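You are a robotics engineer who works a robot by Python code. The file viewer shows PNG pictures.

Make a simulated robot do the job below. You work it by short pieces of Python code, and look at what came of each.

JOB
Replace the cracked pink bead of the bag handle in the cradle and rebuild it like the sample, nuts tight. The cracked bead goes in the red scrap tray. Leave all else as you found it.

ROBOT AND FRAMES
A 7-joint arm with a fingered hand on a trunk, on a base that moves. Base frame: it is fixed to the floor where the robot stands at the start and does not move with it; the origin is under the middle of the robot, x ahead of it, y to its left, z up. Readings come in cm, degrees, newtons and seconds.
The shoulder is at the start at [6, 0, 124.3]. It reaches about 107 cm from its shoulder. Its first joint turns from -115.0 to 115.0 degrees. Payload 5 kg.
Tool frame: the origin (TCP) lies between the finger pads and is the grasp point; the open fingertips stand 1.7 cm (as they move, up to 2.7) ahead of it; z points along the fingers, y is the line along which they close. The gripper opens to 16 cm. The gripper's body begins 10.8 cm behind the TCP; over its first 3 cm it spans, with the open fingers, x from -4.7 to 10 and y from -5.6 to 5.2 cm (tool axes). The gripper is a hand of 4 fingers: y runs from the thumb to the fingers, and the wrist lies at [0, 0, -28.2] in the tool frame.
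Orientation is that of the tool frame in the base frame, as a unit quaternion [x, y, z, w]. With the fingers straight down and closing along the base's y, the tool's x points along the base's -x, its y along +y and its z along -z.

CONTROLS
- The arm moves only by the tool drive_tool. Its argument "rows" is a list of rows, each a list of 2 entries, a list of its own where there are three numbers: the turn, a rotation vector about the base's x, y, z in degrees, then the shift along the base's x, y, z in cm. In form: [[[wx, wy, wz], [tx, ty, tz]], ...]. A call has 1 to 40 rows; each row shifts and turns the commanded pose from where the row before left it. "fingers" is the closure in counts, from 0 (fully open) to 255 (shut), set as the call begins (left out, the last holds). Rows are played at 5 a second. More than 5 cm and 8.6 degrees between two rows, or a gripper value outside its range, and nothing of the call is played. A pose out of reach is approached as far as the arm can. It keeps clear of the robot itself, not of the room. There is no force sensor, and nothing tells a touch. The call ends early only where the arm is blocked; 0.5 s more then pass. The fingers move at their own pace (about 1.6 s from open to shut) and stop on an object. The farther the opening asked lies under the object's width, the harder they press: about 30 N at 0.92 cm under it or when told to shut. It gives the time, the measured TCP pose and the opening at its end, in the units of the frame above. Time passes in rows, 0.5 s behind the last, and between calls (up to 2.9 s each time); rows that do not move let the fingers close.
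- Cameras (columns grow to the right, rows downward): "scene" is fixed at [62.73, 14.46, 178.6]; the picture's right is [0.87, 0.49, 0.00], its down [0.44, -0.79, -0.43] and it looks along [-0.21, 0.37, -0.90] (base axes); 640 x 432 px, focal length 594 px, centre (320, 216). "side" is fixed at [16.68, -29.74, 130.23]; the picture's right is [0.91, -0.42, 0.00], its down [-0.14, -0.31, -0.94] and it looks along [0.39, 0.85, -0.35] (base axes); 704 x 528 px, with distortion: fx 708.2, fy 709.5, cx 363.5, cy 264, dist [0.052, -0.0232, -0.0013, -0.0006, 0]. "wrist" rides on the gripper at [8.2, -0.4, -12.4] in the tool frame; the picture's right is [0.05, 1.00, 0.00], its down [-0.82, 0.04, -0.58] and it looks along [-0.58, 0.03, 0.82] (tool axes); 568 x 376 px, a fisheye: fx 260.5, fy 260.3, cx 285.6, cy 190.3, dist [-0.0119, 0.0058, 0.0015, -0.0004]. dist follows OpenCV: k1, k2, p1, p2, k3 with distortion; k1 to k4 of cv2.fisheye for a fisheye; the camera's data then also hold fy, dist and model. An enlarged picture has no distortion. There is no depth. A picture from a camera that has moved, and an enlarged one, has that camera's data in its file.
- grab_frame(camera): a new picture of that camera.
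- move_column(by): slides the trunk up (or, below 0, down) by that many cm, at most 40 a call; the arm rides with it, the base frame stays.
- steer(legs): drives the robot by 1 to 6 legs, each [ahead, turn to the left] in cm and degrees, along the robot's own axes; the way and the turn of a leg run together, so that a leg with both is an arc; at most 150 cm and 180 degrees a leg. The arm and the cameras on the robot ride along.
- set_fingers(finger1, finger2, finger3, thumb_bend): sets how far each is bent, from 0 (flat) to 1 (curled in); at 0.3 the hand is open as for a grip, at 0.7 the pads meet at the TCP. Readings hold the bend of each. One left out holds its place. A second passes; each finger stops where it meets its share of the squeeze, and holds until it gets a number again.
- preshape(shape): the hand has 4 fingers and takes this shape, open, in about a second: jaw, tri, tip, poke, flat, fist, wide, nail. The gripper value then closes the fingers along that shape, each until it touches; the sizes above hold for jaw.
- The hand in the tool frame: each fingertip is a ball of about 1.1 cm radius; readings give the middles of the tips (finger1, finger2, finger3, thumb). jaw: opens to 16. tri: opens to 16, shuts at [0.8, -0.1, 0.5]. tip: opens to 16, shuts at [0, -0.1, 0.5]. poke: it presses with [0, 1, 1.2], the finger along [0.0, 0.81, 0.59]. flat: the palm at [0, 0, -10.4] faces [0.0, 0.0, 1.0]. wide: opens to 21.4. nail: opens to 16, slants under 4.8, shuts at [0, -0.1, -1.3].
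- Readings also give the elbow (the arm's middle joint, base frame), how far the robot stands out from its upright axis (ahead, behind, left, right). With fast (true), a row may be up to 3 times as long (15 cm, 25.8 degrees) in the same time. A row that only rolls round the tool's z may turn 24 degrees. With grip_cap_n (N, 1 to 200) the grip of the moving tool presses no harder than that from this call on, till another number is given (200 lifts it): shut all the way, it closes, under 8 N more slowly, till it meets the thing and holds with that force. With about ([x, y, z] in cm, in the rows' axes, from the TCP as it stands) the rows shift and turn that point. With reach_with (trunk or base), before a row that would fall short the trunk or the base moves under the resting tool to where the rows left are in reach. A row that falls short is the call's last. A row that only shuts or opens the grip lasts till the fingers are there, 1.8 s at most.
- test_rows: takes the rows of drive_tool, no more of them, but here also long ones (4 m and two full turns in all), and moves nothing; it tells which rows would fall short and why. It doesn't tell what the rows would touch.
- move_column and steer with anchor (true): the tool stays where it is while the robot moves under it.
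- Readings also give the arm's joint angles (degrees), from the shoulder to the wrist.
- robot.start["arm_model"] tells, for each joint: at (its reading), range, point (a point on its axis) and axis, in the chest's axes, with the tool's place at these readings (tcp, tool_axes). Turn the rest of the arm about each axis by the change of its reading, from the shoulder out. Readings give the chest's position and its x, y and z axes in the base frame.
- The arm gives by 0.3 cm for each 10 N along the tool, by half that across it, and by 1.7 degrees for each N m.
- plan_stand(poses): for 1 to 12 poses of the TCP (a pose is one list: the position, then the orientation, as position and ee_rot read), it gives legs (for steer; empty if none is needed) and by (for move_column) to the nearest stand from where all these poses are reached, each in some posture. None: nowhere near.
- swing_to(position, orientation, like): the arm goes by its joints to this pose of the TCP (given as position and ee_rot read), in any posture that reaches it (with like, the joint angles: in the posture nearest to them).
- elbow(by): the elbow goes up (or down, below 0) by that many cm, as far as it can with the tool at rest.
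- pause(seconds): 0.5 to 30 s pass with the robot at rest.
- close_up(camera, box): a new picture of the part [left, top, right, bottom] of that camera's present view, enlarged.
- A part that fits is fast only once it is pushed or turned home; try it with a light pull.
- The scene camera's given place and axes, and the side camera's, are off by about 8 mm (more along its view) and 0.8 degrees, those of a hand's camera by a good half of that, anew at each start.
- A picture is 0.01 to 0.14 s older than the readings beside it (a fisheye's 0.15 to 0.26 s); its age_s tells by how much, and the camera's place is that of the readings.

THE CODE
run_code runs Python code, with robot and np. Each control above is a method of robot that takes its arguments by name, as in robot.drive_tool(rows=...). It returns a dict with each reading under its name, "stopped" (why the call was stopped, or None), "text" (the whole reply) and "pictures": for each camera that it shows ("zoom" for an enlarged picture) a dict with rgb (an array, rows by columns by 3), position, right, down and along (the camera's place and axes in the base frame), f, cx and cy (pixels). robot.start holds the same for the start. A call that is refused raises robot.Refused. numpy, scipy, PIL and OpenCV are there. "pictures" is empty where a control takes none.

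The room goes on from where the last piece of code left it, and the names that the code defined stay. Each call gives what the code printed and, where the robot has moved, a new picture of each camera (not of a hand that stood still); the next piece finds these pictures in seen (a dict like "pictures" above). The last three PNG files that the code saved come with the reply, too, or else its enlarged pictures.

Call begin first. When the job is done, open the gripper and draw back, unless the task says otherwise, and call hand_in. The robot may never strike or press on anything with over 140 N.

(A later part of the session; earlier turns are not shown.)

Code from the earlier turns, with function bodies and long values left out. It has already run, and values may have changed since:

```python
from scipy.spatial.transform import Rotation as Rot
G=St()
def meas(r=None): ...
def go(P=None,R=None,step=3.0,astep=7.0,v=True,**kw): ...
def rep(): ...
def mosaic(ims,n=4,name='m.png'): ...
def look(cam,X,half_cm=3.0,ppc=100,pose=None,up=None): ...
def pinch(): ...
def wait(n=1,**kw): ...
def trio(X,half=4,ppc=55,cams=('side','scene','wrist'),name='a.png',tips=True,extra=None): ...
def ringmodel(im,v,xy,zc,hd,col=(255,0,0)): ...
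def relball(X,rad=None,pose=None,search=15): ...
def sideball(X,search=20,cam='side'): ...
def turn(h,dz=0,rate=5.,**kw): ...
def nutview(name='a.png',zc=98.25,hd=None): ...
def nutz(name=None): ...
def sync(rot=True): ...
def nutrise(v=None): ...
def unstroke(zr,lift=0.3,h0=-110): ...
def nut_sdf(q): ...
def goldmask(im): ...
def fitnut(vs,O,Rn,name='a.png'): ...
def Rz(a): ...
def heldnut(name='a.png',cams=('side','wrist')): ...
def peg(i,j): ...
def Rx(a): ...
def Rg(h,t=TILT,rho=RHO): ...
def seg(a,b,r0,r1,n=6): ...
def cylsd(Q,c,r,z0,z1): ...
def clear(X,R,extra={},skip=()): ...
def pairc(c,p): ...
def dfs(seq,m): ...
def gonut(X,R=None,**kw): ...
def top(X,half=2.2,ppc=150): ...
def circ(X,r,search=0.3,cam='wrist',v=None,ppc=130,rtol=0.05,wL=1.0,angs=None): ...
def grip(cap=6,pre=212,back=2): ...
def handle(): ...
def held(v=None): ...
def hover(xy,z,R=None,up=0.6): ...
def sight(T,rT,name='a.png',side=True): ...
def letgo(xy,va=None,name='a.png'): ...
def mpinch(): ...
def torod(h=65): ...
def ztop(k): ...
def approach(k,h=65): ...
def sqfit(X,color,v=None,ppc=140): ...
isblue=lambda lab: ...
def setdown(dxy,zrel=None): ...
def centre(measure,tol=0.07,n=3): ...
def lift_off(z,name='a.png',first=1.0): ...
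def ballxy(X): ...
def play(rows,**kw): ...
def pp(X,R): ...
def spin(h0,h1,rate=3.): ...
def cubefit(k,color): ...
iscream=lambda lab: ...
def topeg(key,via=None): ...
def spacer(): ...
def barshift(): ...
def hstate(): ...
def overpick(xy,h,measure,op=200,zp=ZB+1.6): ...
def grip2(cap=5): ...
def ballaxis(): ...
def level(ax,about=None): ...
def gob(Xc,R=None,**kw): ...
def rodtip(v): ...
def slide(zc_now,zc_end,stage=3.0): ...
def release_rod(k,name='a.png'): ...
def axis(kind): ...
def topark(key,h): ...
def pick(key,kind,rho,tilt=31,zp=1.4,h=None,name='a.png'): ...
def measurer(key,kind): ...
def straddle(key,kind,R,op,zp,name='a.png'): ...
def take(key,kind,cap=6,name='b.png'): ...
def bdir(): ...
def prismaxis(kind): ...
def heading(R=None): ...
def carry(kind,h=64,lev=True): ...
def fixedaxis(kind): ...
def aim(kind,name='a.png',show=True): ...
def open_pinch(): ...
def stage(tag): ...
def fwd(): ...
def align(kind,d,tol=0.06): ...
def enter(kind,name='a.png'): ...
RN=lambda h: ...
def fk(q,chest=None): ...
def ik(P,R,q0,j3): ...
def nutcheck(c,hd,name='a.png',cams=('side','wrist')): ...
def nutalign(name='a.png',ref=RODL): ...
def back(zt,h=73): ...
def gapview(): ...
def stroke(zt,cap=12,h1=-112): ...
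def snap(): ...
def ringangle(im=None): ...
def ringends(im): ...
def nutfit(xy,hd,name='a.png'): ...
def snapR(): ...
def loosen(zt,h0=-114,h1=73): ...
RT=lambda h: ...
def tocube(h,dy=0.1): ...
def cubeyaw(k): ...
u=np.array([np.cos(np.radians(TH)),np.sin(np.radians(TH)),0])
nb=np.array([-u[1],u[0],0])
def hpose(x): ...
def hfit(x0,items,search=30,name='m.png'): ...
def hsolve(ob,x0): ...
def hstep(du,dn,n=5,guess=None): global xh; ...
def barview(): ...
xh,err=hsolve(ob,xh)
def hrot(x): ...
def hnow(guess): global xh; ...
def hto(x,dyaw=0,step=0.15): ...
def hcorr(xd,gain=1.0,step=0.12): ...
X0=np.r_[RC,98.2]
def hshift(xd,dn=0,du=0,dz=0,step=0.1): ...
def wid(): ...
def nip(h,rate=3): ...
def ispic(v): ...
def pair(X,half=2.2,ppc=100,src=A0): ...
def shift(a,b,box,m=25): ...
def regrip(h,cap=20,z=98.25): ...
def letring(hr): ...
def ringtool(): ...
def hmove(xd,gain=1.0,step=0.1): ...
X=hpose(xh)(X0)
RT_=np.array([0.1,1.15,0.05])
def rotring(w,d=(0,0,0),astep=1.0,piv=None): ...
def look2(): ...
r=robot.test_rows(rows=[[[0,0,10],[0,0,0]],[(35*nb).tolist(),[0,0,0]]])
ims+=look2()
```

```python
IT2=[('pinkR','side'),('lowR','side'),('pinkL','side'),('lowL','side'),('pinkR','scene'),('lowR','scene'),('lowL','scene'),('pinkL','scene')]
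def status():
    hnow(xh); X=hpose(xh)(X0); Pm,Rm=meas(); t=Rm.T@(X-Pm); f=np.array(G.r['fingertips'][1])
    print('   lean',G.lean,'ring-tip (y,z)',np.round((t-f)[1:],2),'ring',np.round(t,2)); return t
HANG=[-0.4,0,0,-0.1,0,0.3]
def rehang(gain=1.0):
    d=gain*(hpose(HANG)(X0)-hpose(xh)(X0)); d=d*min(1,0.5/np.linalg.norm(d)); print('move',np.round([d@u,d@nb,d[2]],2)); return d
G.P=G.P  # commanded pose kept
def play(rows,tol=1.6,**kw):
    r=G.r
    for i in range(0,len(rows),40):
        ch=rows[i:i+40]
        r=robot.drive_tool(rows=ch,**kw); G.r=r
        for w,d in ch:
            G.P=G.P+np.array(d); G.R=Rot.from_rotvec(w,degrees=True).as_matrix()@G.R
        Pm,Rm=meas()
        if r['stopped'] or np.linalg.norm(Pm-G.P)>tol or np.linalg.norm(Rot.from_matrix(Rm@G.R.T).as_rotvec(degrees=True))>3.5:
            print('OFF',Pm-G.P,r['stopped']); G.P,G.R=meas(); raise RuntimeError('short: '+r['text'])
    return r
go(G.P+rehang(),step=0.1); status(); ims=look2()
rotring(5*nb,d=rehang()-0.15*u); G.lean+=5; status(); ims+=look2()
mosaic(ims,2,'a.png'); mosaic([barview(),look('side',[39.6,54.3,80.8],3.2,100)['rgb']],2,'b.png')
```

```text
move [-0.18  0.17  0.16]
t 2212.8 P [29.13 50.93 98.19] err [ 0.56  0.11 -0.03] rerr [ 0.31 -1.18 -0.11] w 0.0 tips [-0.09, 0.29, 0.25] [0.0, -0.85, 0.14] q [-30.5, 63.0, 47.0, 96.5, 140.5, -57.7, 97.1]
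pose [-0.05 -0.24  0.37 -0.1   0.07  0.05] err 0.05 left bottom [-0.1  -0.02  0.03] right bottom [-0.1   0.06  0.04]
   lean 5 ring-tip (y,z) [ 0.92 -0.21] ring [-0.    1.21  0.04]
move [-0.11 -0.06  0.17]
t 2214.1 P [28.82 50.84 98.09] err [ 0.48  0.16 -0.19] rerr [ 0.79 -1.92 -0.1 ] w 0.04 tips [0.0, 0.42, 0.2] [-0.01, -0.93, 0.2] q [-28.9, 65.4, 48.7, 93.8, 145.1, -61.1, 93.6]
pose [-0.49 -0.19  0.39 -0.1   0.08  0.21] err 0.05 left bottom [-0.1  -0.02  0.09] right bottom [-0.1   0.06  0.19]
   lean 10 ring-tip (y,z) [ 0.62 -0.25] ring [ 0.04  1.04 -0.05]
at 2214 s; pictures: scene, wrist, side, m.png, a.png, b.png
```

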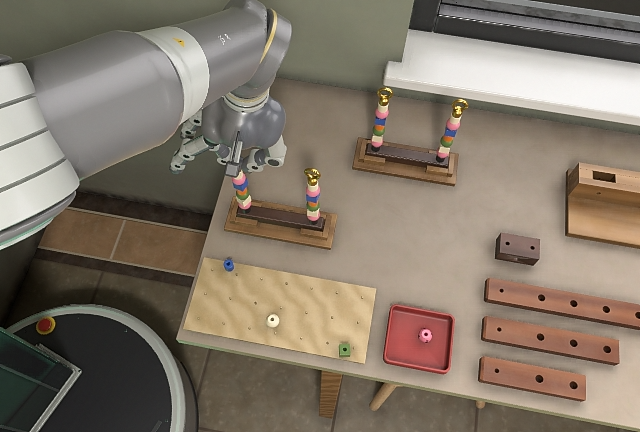

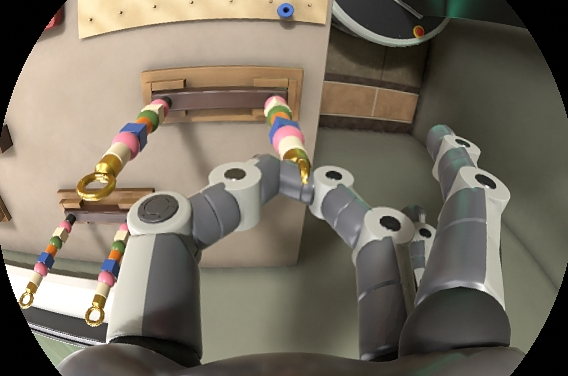

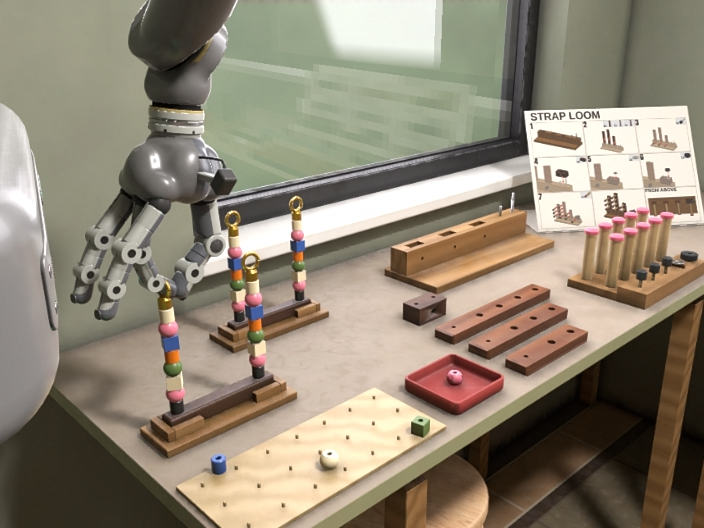

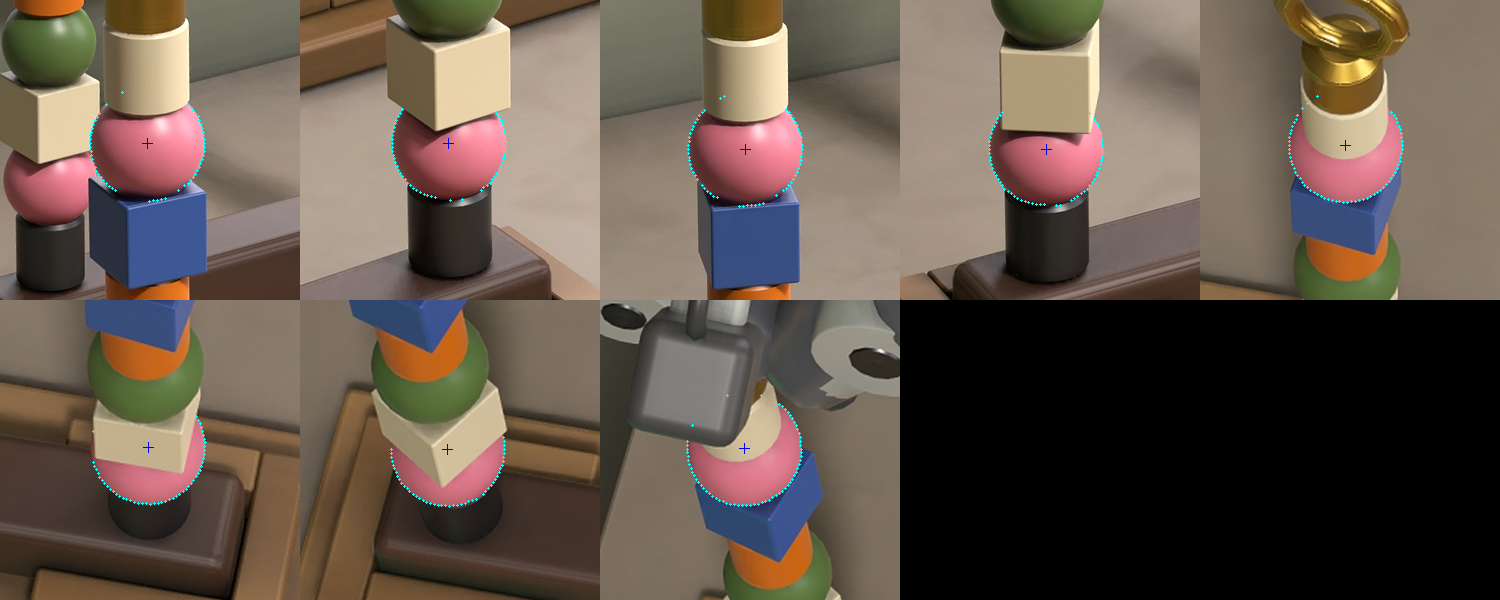

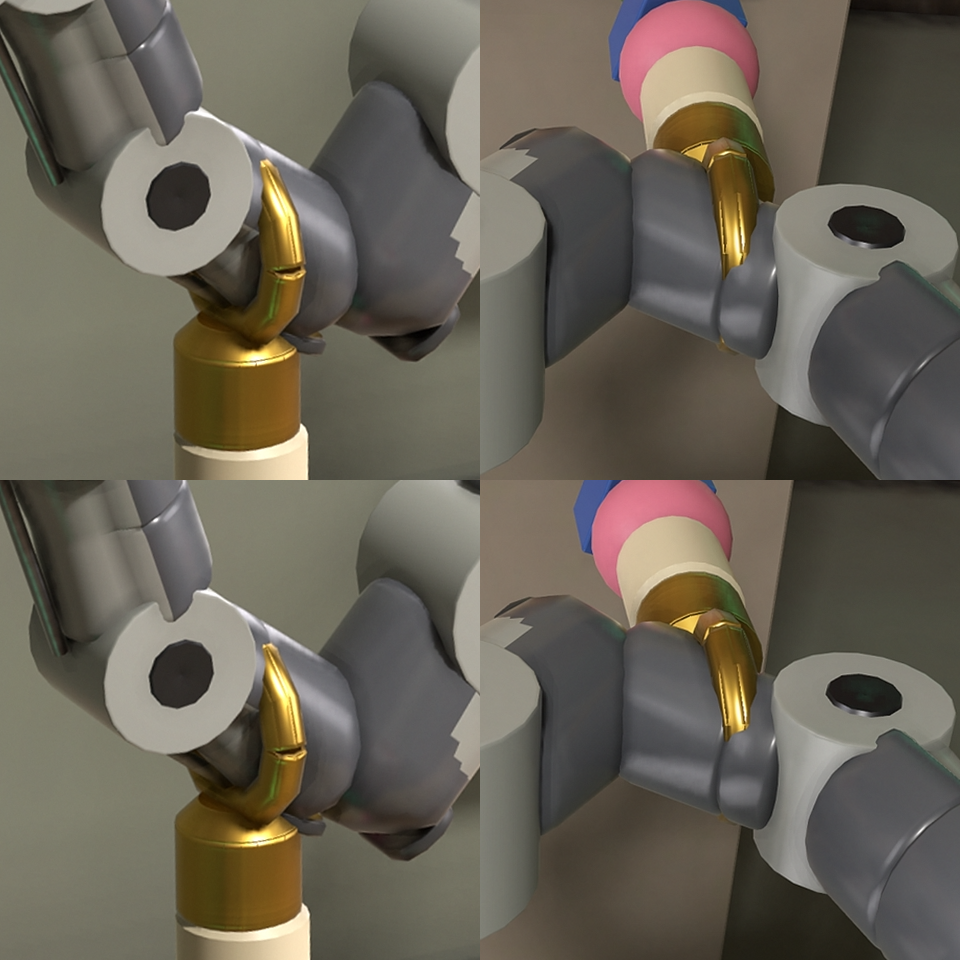

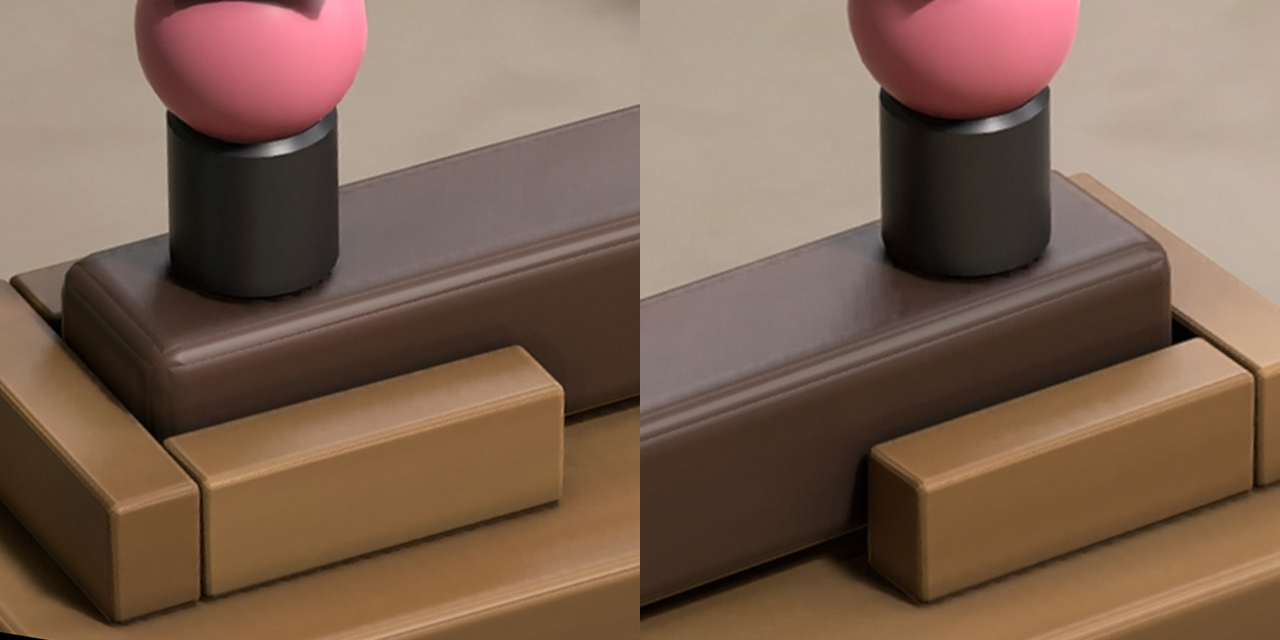

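```python
def zs(): 
    X=hpose(xh)(X0); return look('side',X,2.6,130)['rgb']
a0_=zs()
G.r=robot.pause(seconds=30); rep(); status()
mosaic([a0_,zs()],2,'a.png')
```

```text
t 2244.1 P [28.77 50.86 98.11] err [ 0.43  0.18 -0.17] rerr [ 0.79 -1.92 -0.1 ] w 0.04 tips [0.0, 0.42, 0.2] [0.06, -0.99, 0.31] q [-28.9, 65.4, 48.8, 93.8, 145.1, -61.1, 93.5]
pose [-0.41 -0.18  0.35 -0.1   0.06  0.22] err 0.05 left bottom [-0.1  -0.02  0.12] right bottom [-0.1   0.05  0.21]
   lean 10 ring-tip (y,z) [ 0.56 -0.27] ring [ 0.08  0.98 -0.07]
at 2244 s; pictures: scene, wrist, side, m.png, a.png
```

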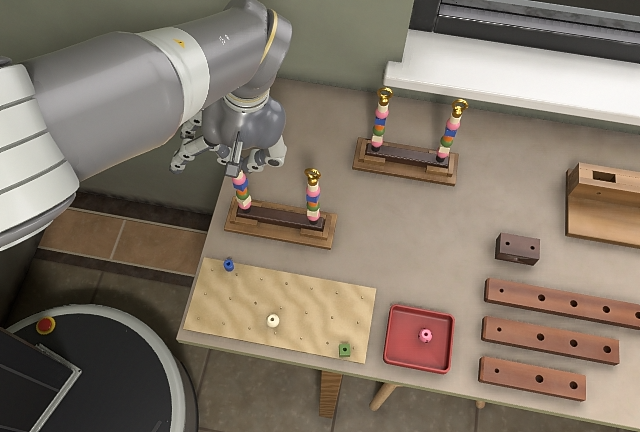

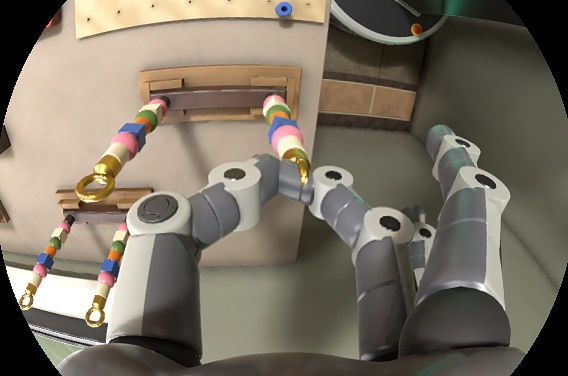

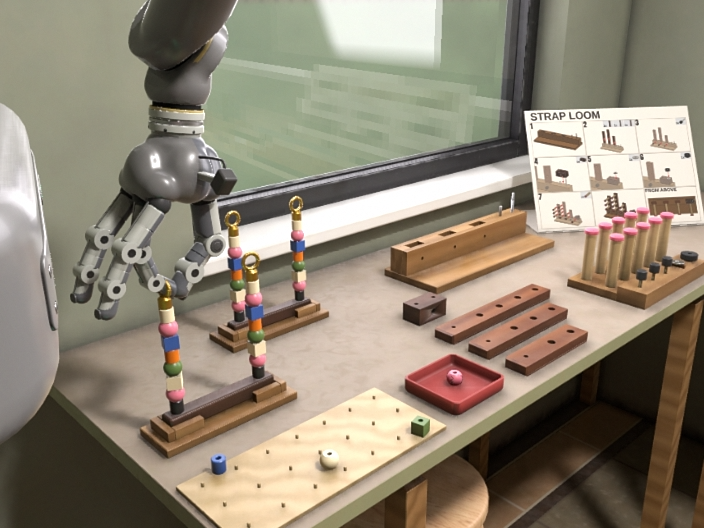

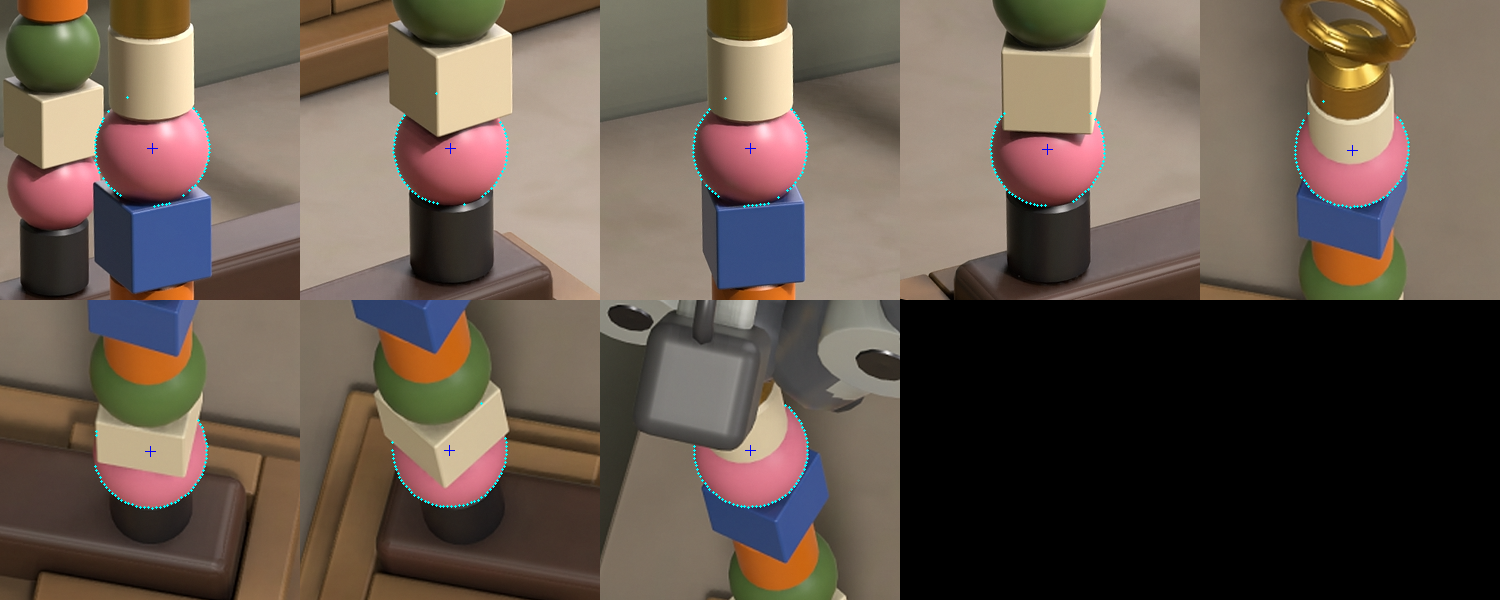

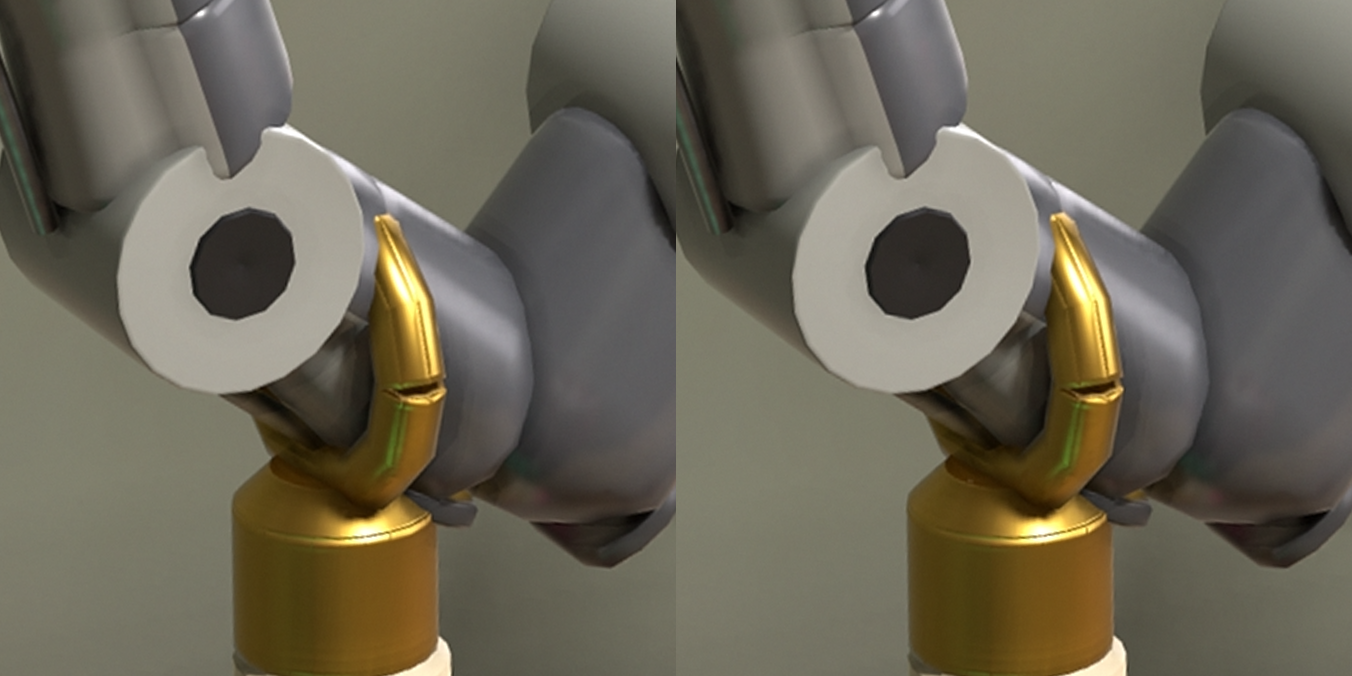

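```python
r=robot.test_rows(rows=[[(-10*nb).tolist(),[0,0,0]]]*6); print(r['text'][:500])
SEAT=[0,0,0,-0.05,0,0]
d=hpose(SEAT)(X0)-hpose(xh)(X0); print(d)
rotring(-5*nb,d=d+0.2*u); G.lean=5; status()
rotring(-5*nb,d=0.15*u); G.lean=0; status()
ims=look2()
mosaic(ims,2,'a.png'); mosaic([barview(),look('side',[39.6,54.3,80.8],3.2,100)['rgb']],2,'b.png')
```

```text
would fall short: row 6 (row 6: joint 7 at its end (1 is at the shoulder); short by 0.0 cm and 8.0 degrees; another posture of the arm reaches the last pose; with reach_with the robot looks for a place from which the rows are in reach)
fingertips at the last pose, as now bent (base frame): [[24.0, 45.8, 90.7], [28.3, 50.7, 97.8], [22.1, 51.5, 90.7], [29.2, 51.0, 98.8]]
[ 0.19  0.03 -0.12]
t 2245.4 P [29.04 50.96 98.18] err [ 0.32  0.19 -0.09] rerr [ 0.41 -1.24  0.04] w 0.0 tips [0.02, 0.44, 0.31] [0.06, -0.99, 0.31] q [-30.1, 63.4, 47.7, 96.5, 140.0, -58.4, 97.6]
pose [ 0.19 -0.26  0.29 -0.11  0.04  0.04] err 0.06 left bottom [-0.11 -0.03  0.09] right bottom [-0.11  0.03  0.05]
   lean 5 ring-tip (y,z) [ 0.62 -0.35] ring [ 0.06  1.06 -0.04]
t 2246.8 P [29.12 50.82 98.35] err [ 0.25 -0.   -0.02] rerr [ 0.18 -0.54 -0.05] w 0.0 tips [0.02, 0.4, 0.41] [0.06, -0.99, 0.31] q [-32.1, 60.7, 45.5, 99.7, 135.0, -54.5, 101.9]
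pose [ 0.09 -0.25  0.26 -0.11  0.03  0.03] err 0.05 left bottom [-0.11 -0.04  0.05] right bottom [-0.11  0.02  0.03]
   lean 0 ring-tip (y,z) [ 0.72 -0.32] ring [-0.08  1.12  0.09]
at 2247 s; pictures: scene, wrist, side, m.png, a.png, b.png
```

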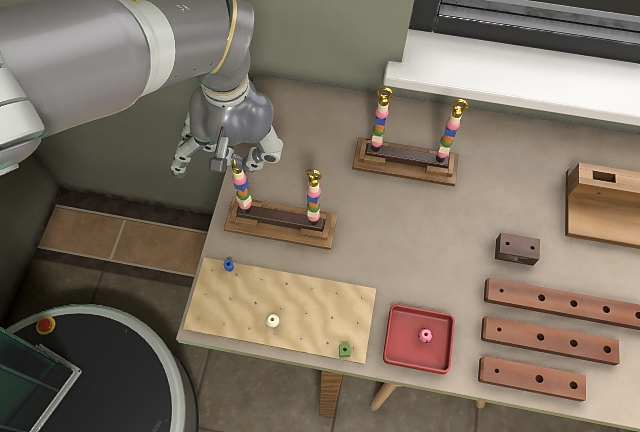

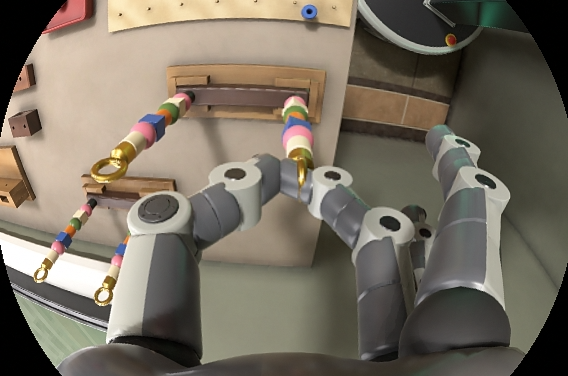

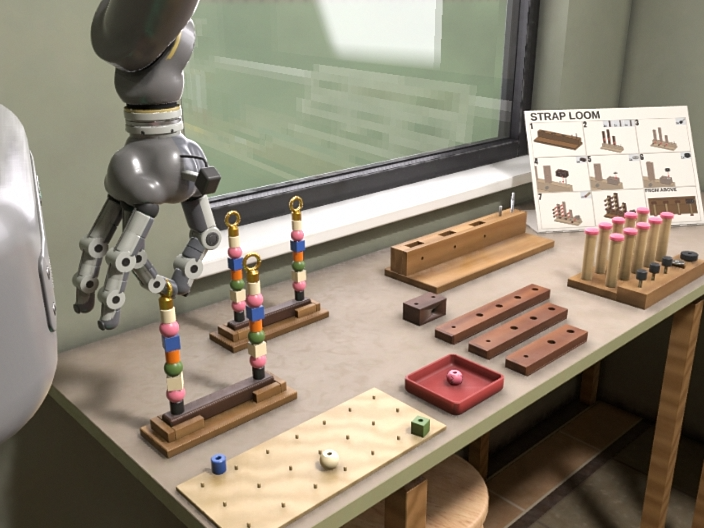

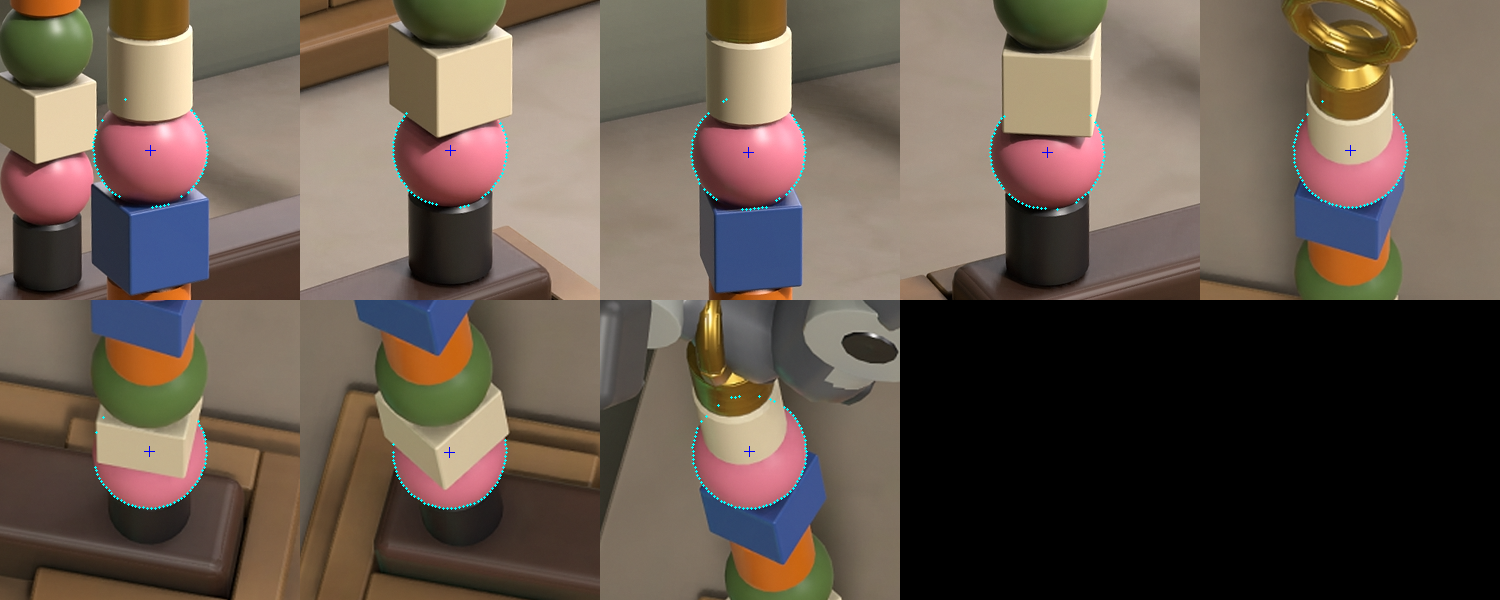

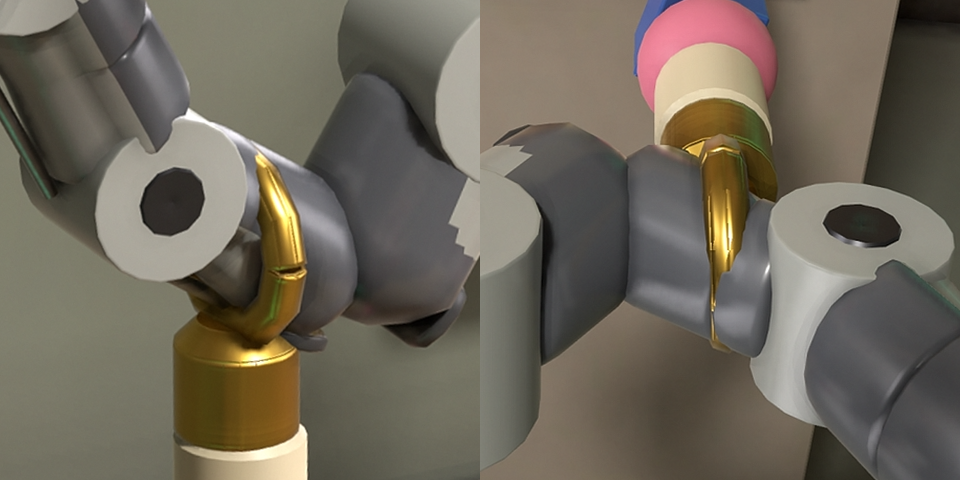

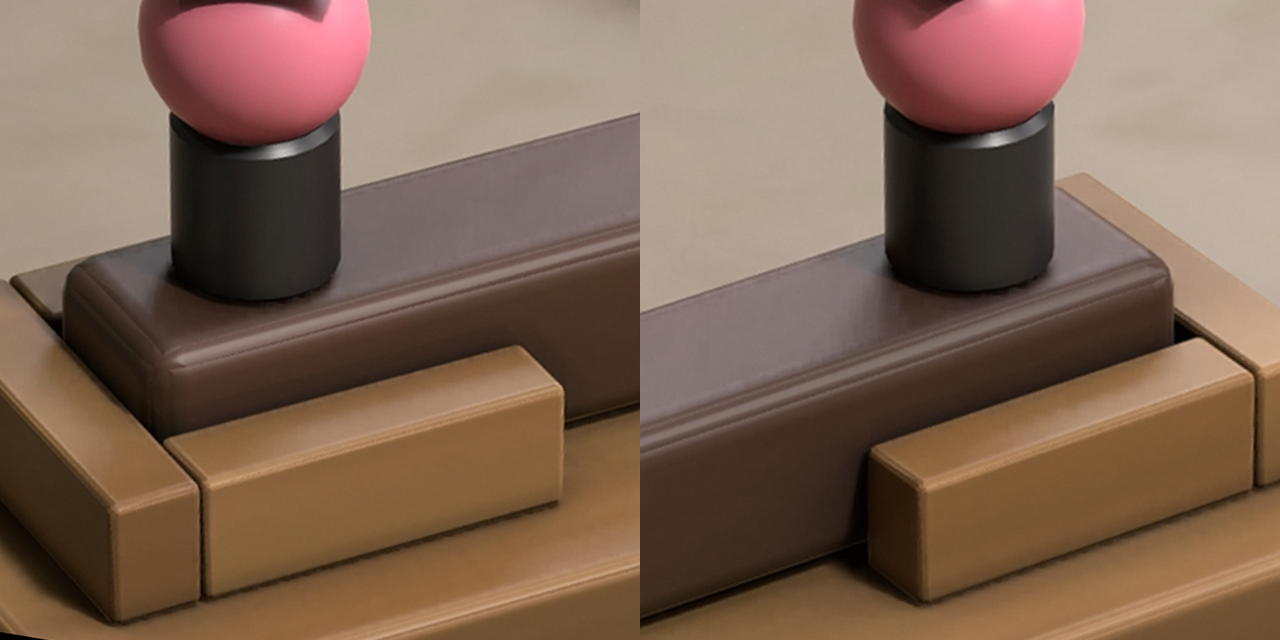

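```python
rotring(-5*nb,d=0.12*u+[0,0,-0.08]); G.lean=-5; status()
G.r=robot.set_fingers(thumb_bend=0.63); rep(); status(); print(G.r['bend'])
mosaic([zs(),look('wrist',hpose(xh)(X0),2.6,130)['rgb']],2,'a.png')
```

```text
t 2248.1 P [29.21 50.95 98.43] err [0.24 0.09 0.04] rerr [ 0.04 -0.32 -0.18] w 0.0 tips [-0.03, 0.53, 0.35] [-0.06, -0.92, 0.4] q [-35.1, 57.9, 42.5, 102.7, 129.1, -50.8, 107.7]
pose [ 0.3  -0.32  0.27 -0.11  0.02 -0.04] err 0.05 left bottom [-0.11 -0.04  0.04] right bottom [-0.11  0.02 -0.03]
   lean -5 ring-tip (y,z) [ 0.67 -0.27] ring [-0.01  1.2   0.08]
t 2249.4 P [29.07 50.94 98.46] err [0.1  0.08 0.07] rerr [ 0.04 -0.32 -0.12] w 11.04 tips [-0.04, -0.63, -0.18] [-0.02, -2.69, 0.5] q [-35.0, 57.9, 42.6, 102.7, 129.3, -51.0, 107.5]
pose [ 2.64 -0.1  -0.02 -0.01  0.07 -0.03] err 0.08 left bottom [0.   0.07 0.61] right bottom [-0.01  0.07  0.04]
   lean -5 ring-tip (y,z) [ 0.77 -0.16] ring [ 0.01  0.14 -0.34]
[0.27, 0.77, 0.28, 0.63]
at 2249 s; pictures: scene, wrist, side, m.png, a.png
```

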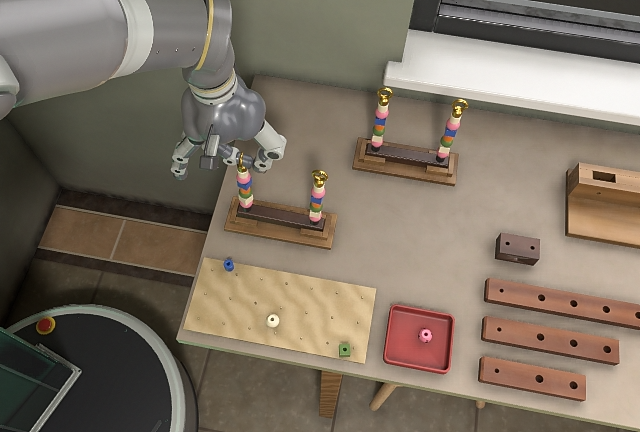

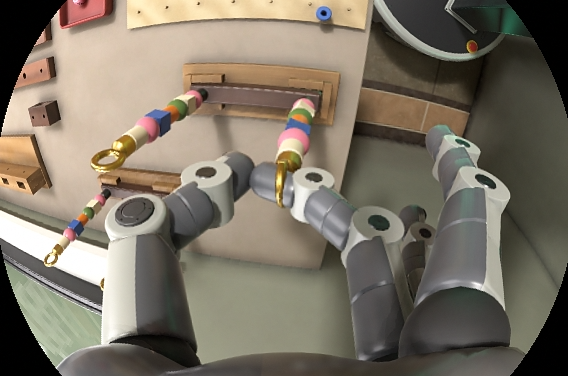

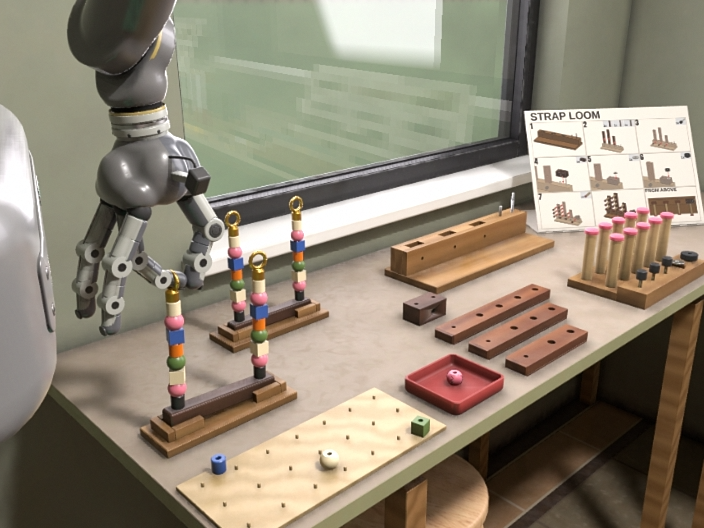

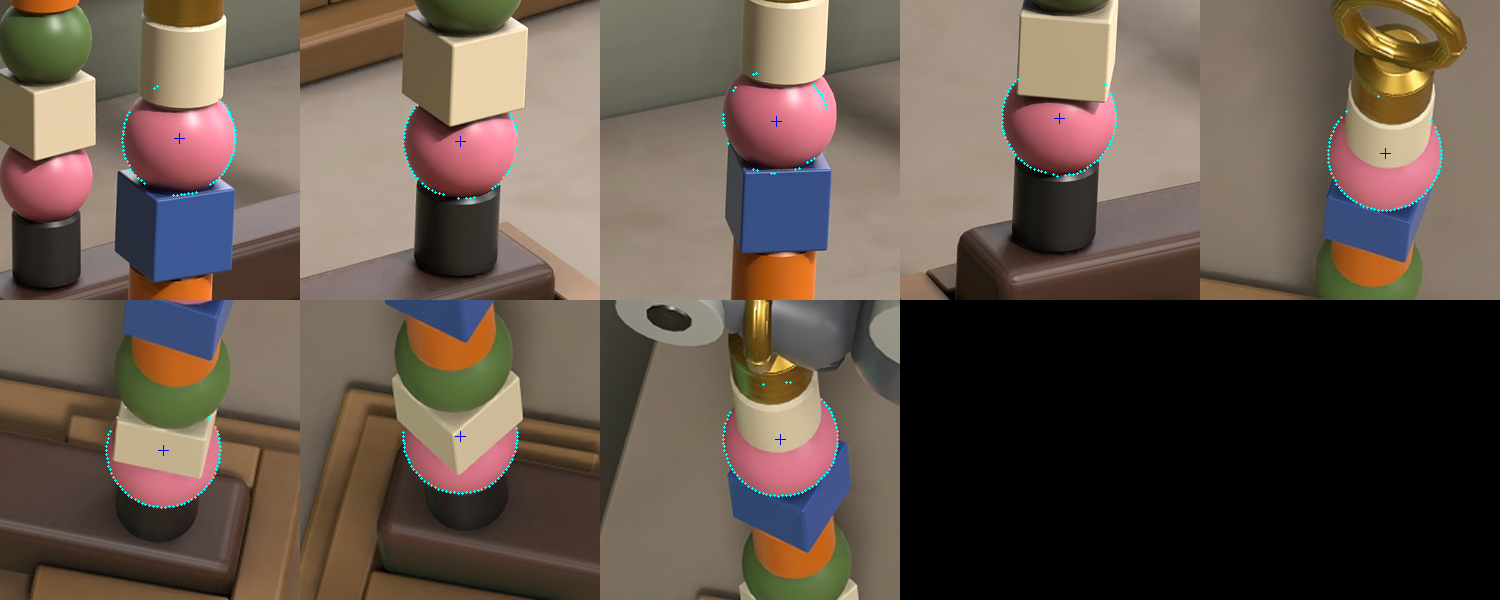

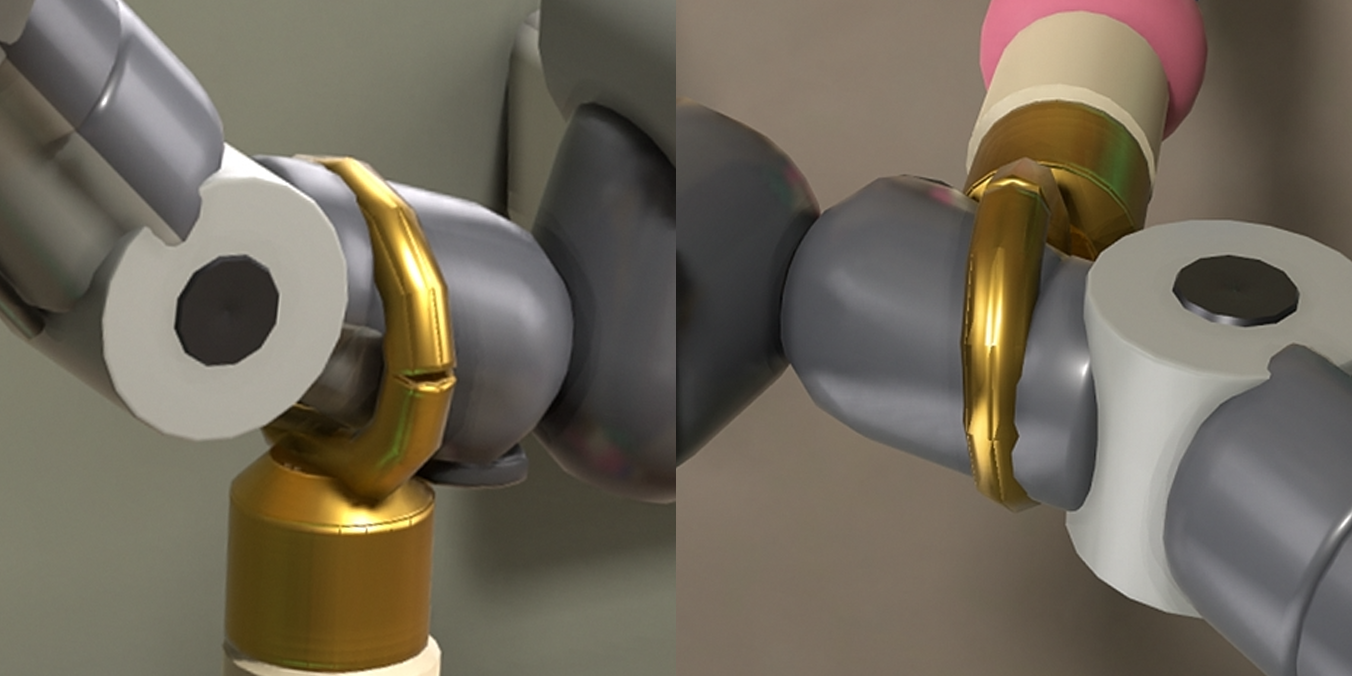

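```python
def pivtool(dz):
    Pm,Rm=meas(); return Rm.T@(hpose(xh)(X0)+[0,0,dz]-Pm)
d=hpose([0,0,0,0,0,0])(X0)-hpose(xh)(X0); go(G.P+d,step=0.12); xh=np.zeros(6); status()
go(G.P+[0,0,-0.4],step=0.1); status(); ims=[zs()]
for k in range(2):
    d=hpose([0,0,0,0,0,0])(X0)-hpose(xh)(X0); d[2]=0
    rotring(-8*nb,d=0.7*d,piv=pivtool(-1.0)); G.lean-=8; status(); ims.append(zs())
mosaic(ims,3,'a.png'); mosaic([barview(),look('side',[39.6,54.3,80.8],3.2,100)['rgb']],2,'b.png')
```

```text
t 2252.2 P [28.19 50.54 97.84] err [-0.    0.05  0.04] rerr [ 0.14 -0.39 -0.18] w 11.05 tips [0.0, -0.71, -0.25] [-0.02, -2.69, 0.5] q [-35.8, 57.8, 41.8, 104.0, 127.8, -49.5, 109.2]
pose [ 0.3   0.11  0.24 -0.01  0.03 -0.05] err 0.05 left bottom [-0.01 -0.02  0.03] right bottom [-0.01  0.03 -0.04]
   lean -5 ring-tip (y,z) [ 0.66 -0.13] ring [ 0.08 -0.05 -0.38]
t 2253.3 P [28.15 50.56 97.66] err [-0.04  0.07  0.26] rerr [ 0.29 -0.36 -0.01] w 11.09 tips [-0.03, -0.93, -0.26] [-0.02, -2.69, 0.5] q [-36.0, 58.1, 41.7, 103.7, 127.8, -49.5, 109.2]
pose [ 0.29 -0.18  0.19 -0.01  0.03 -0.05] err 0.05 left bottom [-0.01 -0.02  0.03] right bottom [-0.01  0.02 -0.04]
   lean -5 ring-tip (y,z) [ 0.83 -0.3 ] ring [ 0.01 -0.1  -0.56]
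t 2255.2 P [28.05 50.54 97.54] err [-0.04  0.12  0.15] rerr [0.31 0.08 0.03] w 11.16 tips [0.01, -0.92, -0.37] [0.03, -2.8, 0.47] q [-42.2, 54.4, 36.0, 108.2, 117.0, -45.2, 121.3]
pose [ 0.28 -0.02  0.14 -0.01  0.04 -0.05] err 0.05 left bottom [-0.01  0.    0.02] right bottom [-0.01  0.03 -0.04]
   lean -13 ring-tip (y,z) [ 0.63 -0.26] ring [ 0.06 -0.29 -0.63]
t 2257.4 P [28.07 50.47 97.56] err [0.07 0.08 0.19] rerr [0.07 0.07 0.15] w 11.17 tips [0.02, -1.08, -0.59] [0.03, -2.8, 0.47] q [-49.6, 52.2, 30.1, 111.8, 105.6, -44.8, 136.9]
pose [ 0.28 -0.02 -0.06 -0.08 -0.02 -0.05] err 0.05 left bottom [-0.08 -0.    0.02] right bottom [-0.08 -0.02 -0.04]
   lean -21 ring-tip (y,z) [0.77 0.01] ring [-0.01 -0.31 -0.58]
at 2258 s; pictures: scene, wrist, side, m.png, b.png
```

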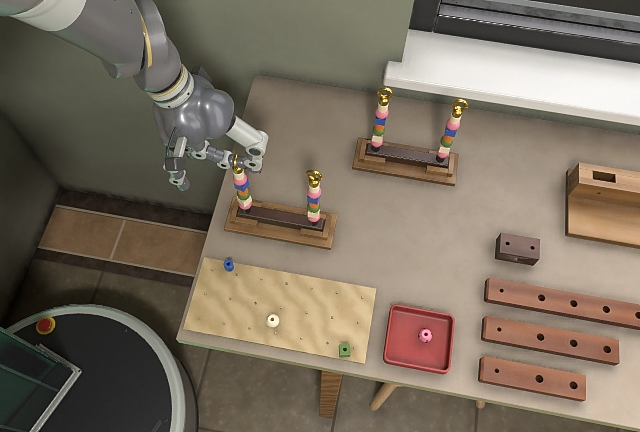

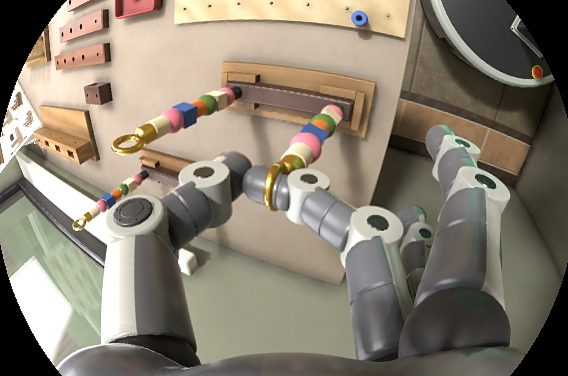

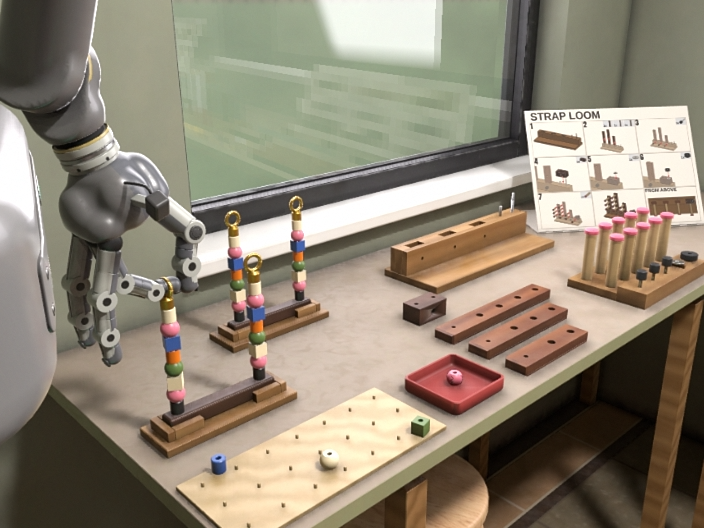

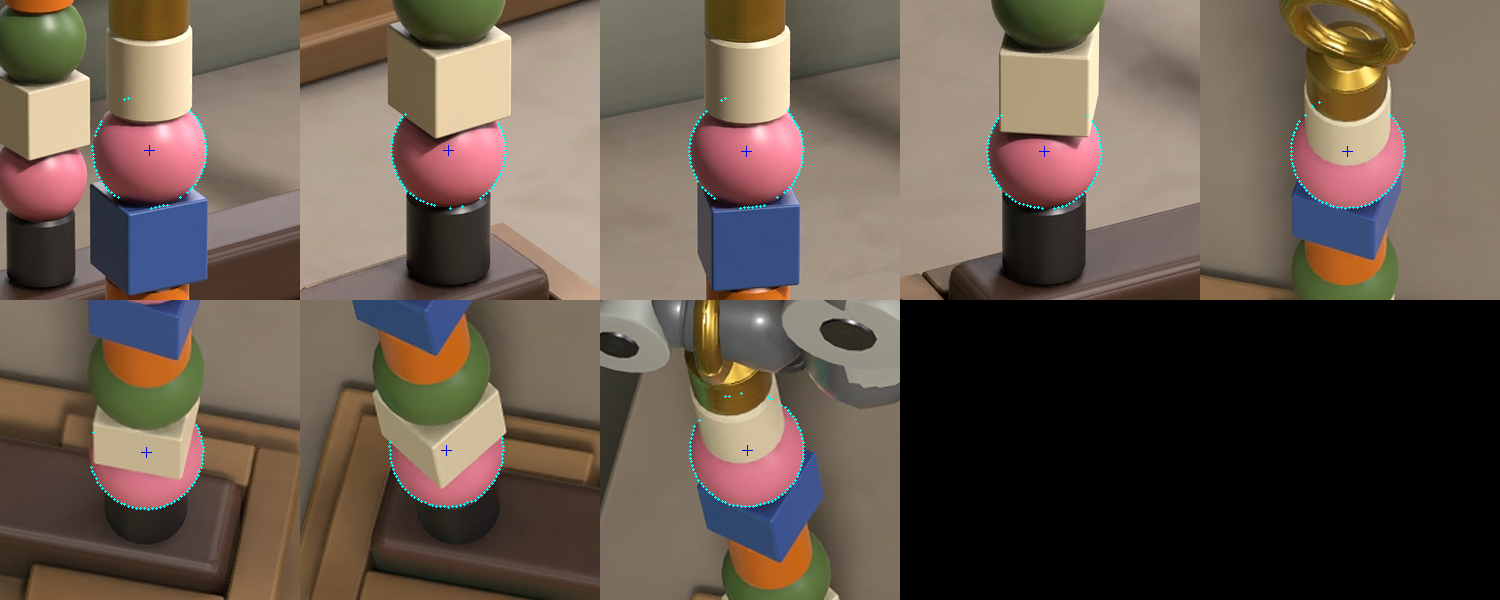

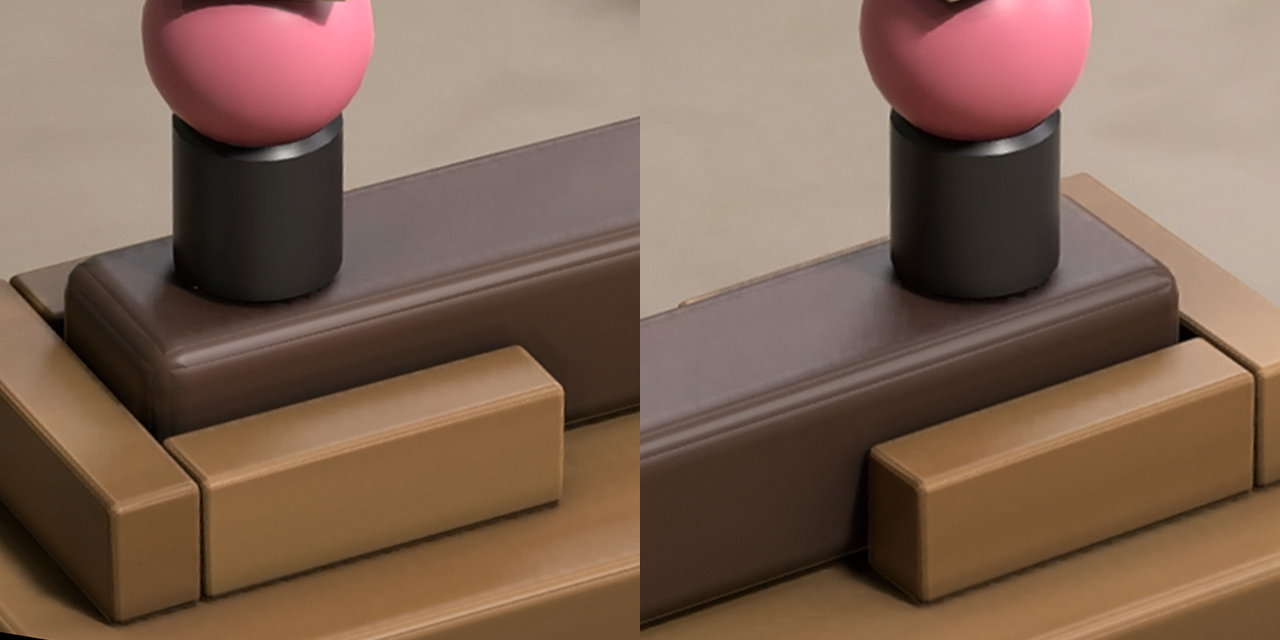

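View a.png

```text
The path a.png is not an absolute path, it should start with `/`. Maybe you meant /a.png?
```

```python
mosaic(ims,3,'c.png')
X=hpose(xh)(X0)
mosaic([look('scene',X,2.6,130)['rgb'],look('wrist',X,2.6,130)['rgb']],2,'b.png')
```

```text
at 2258 s; pictures: b.png
```

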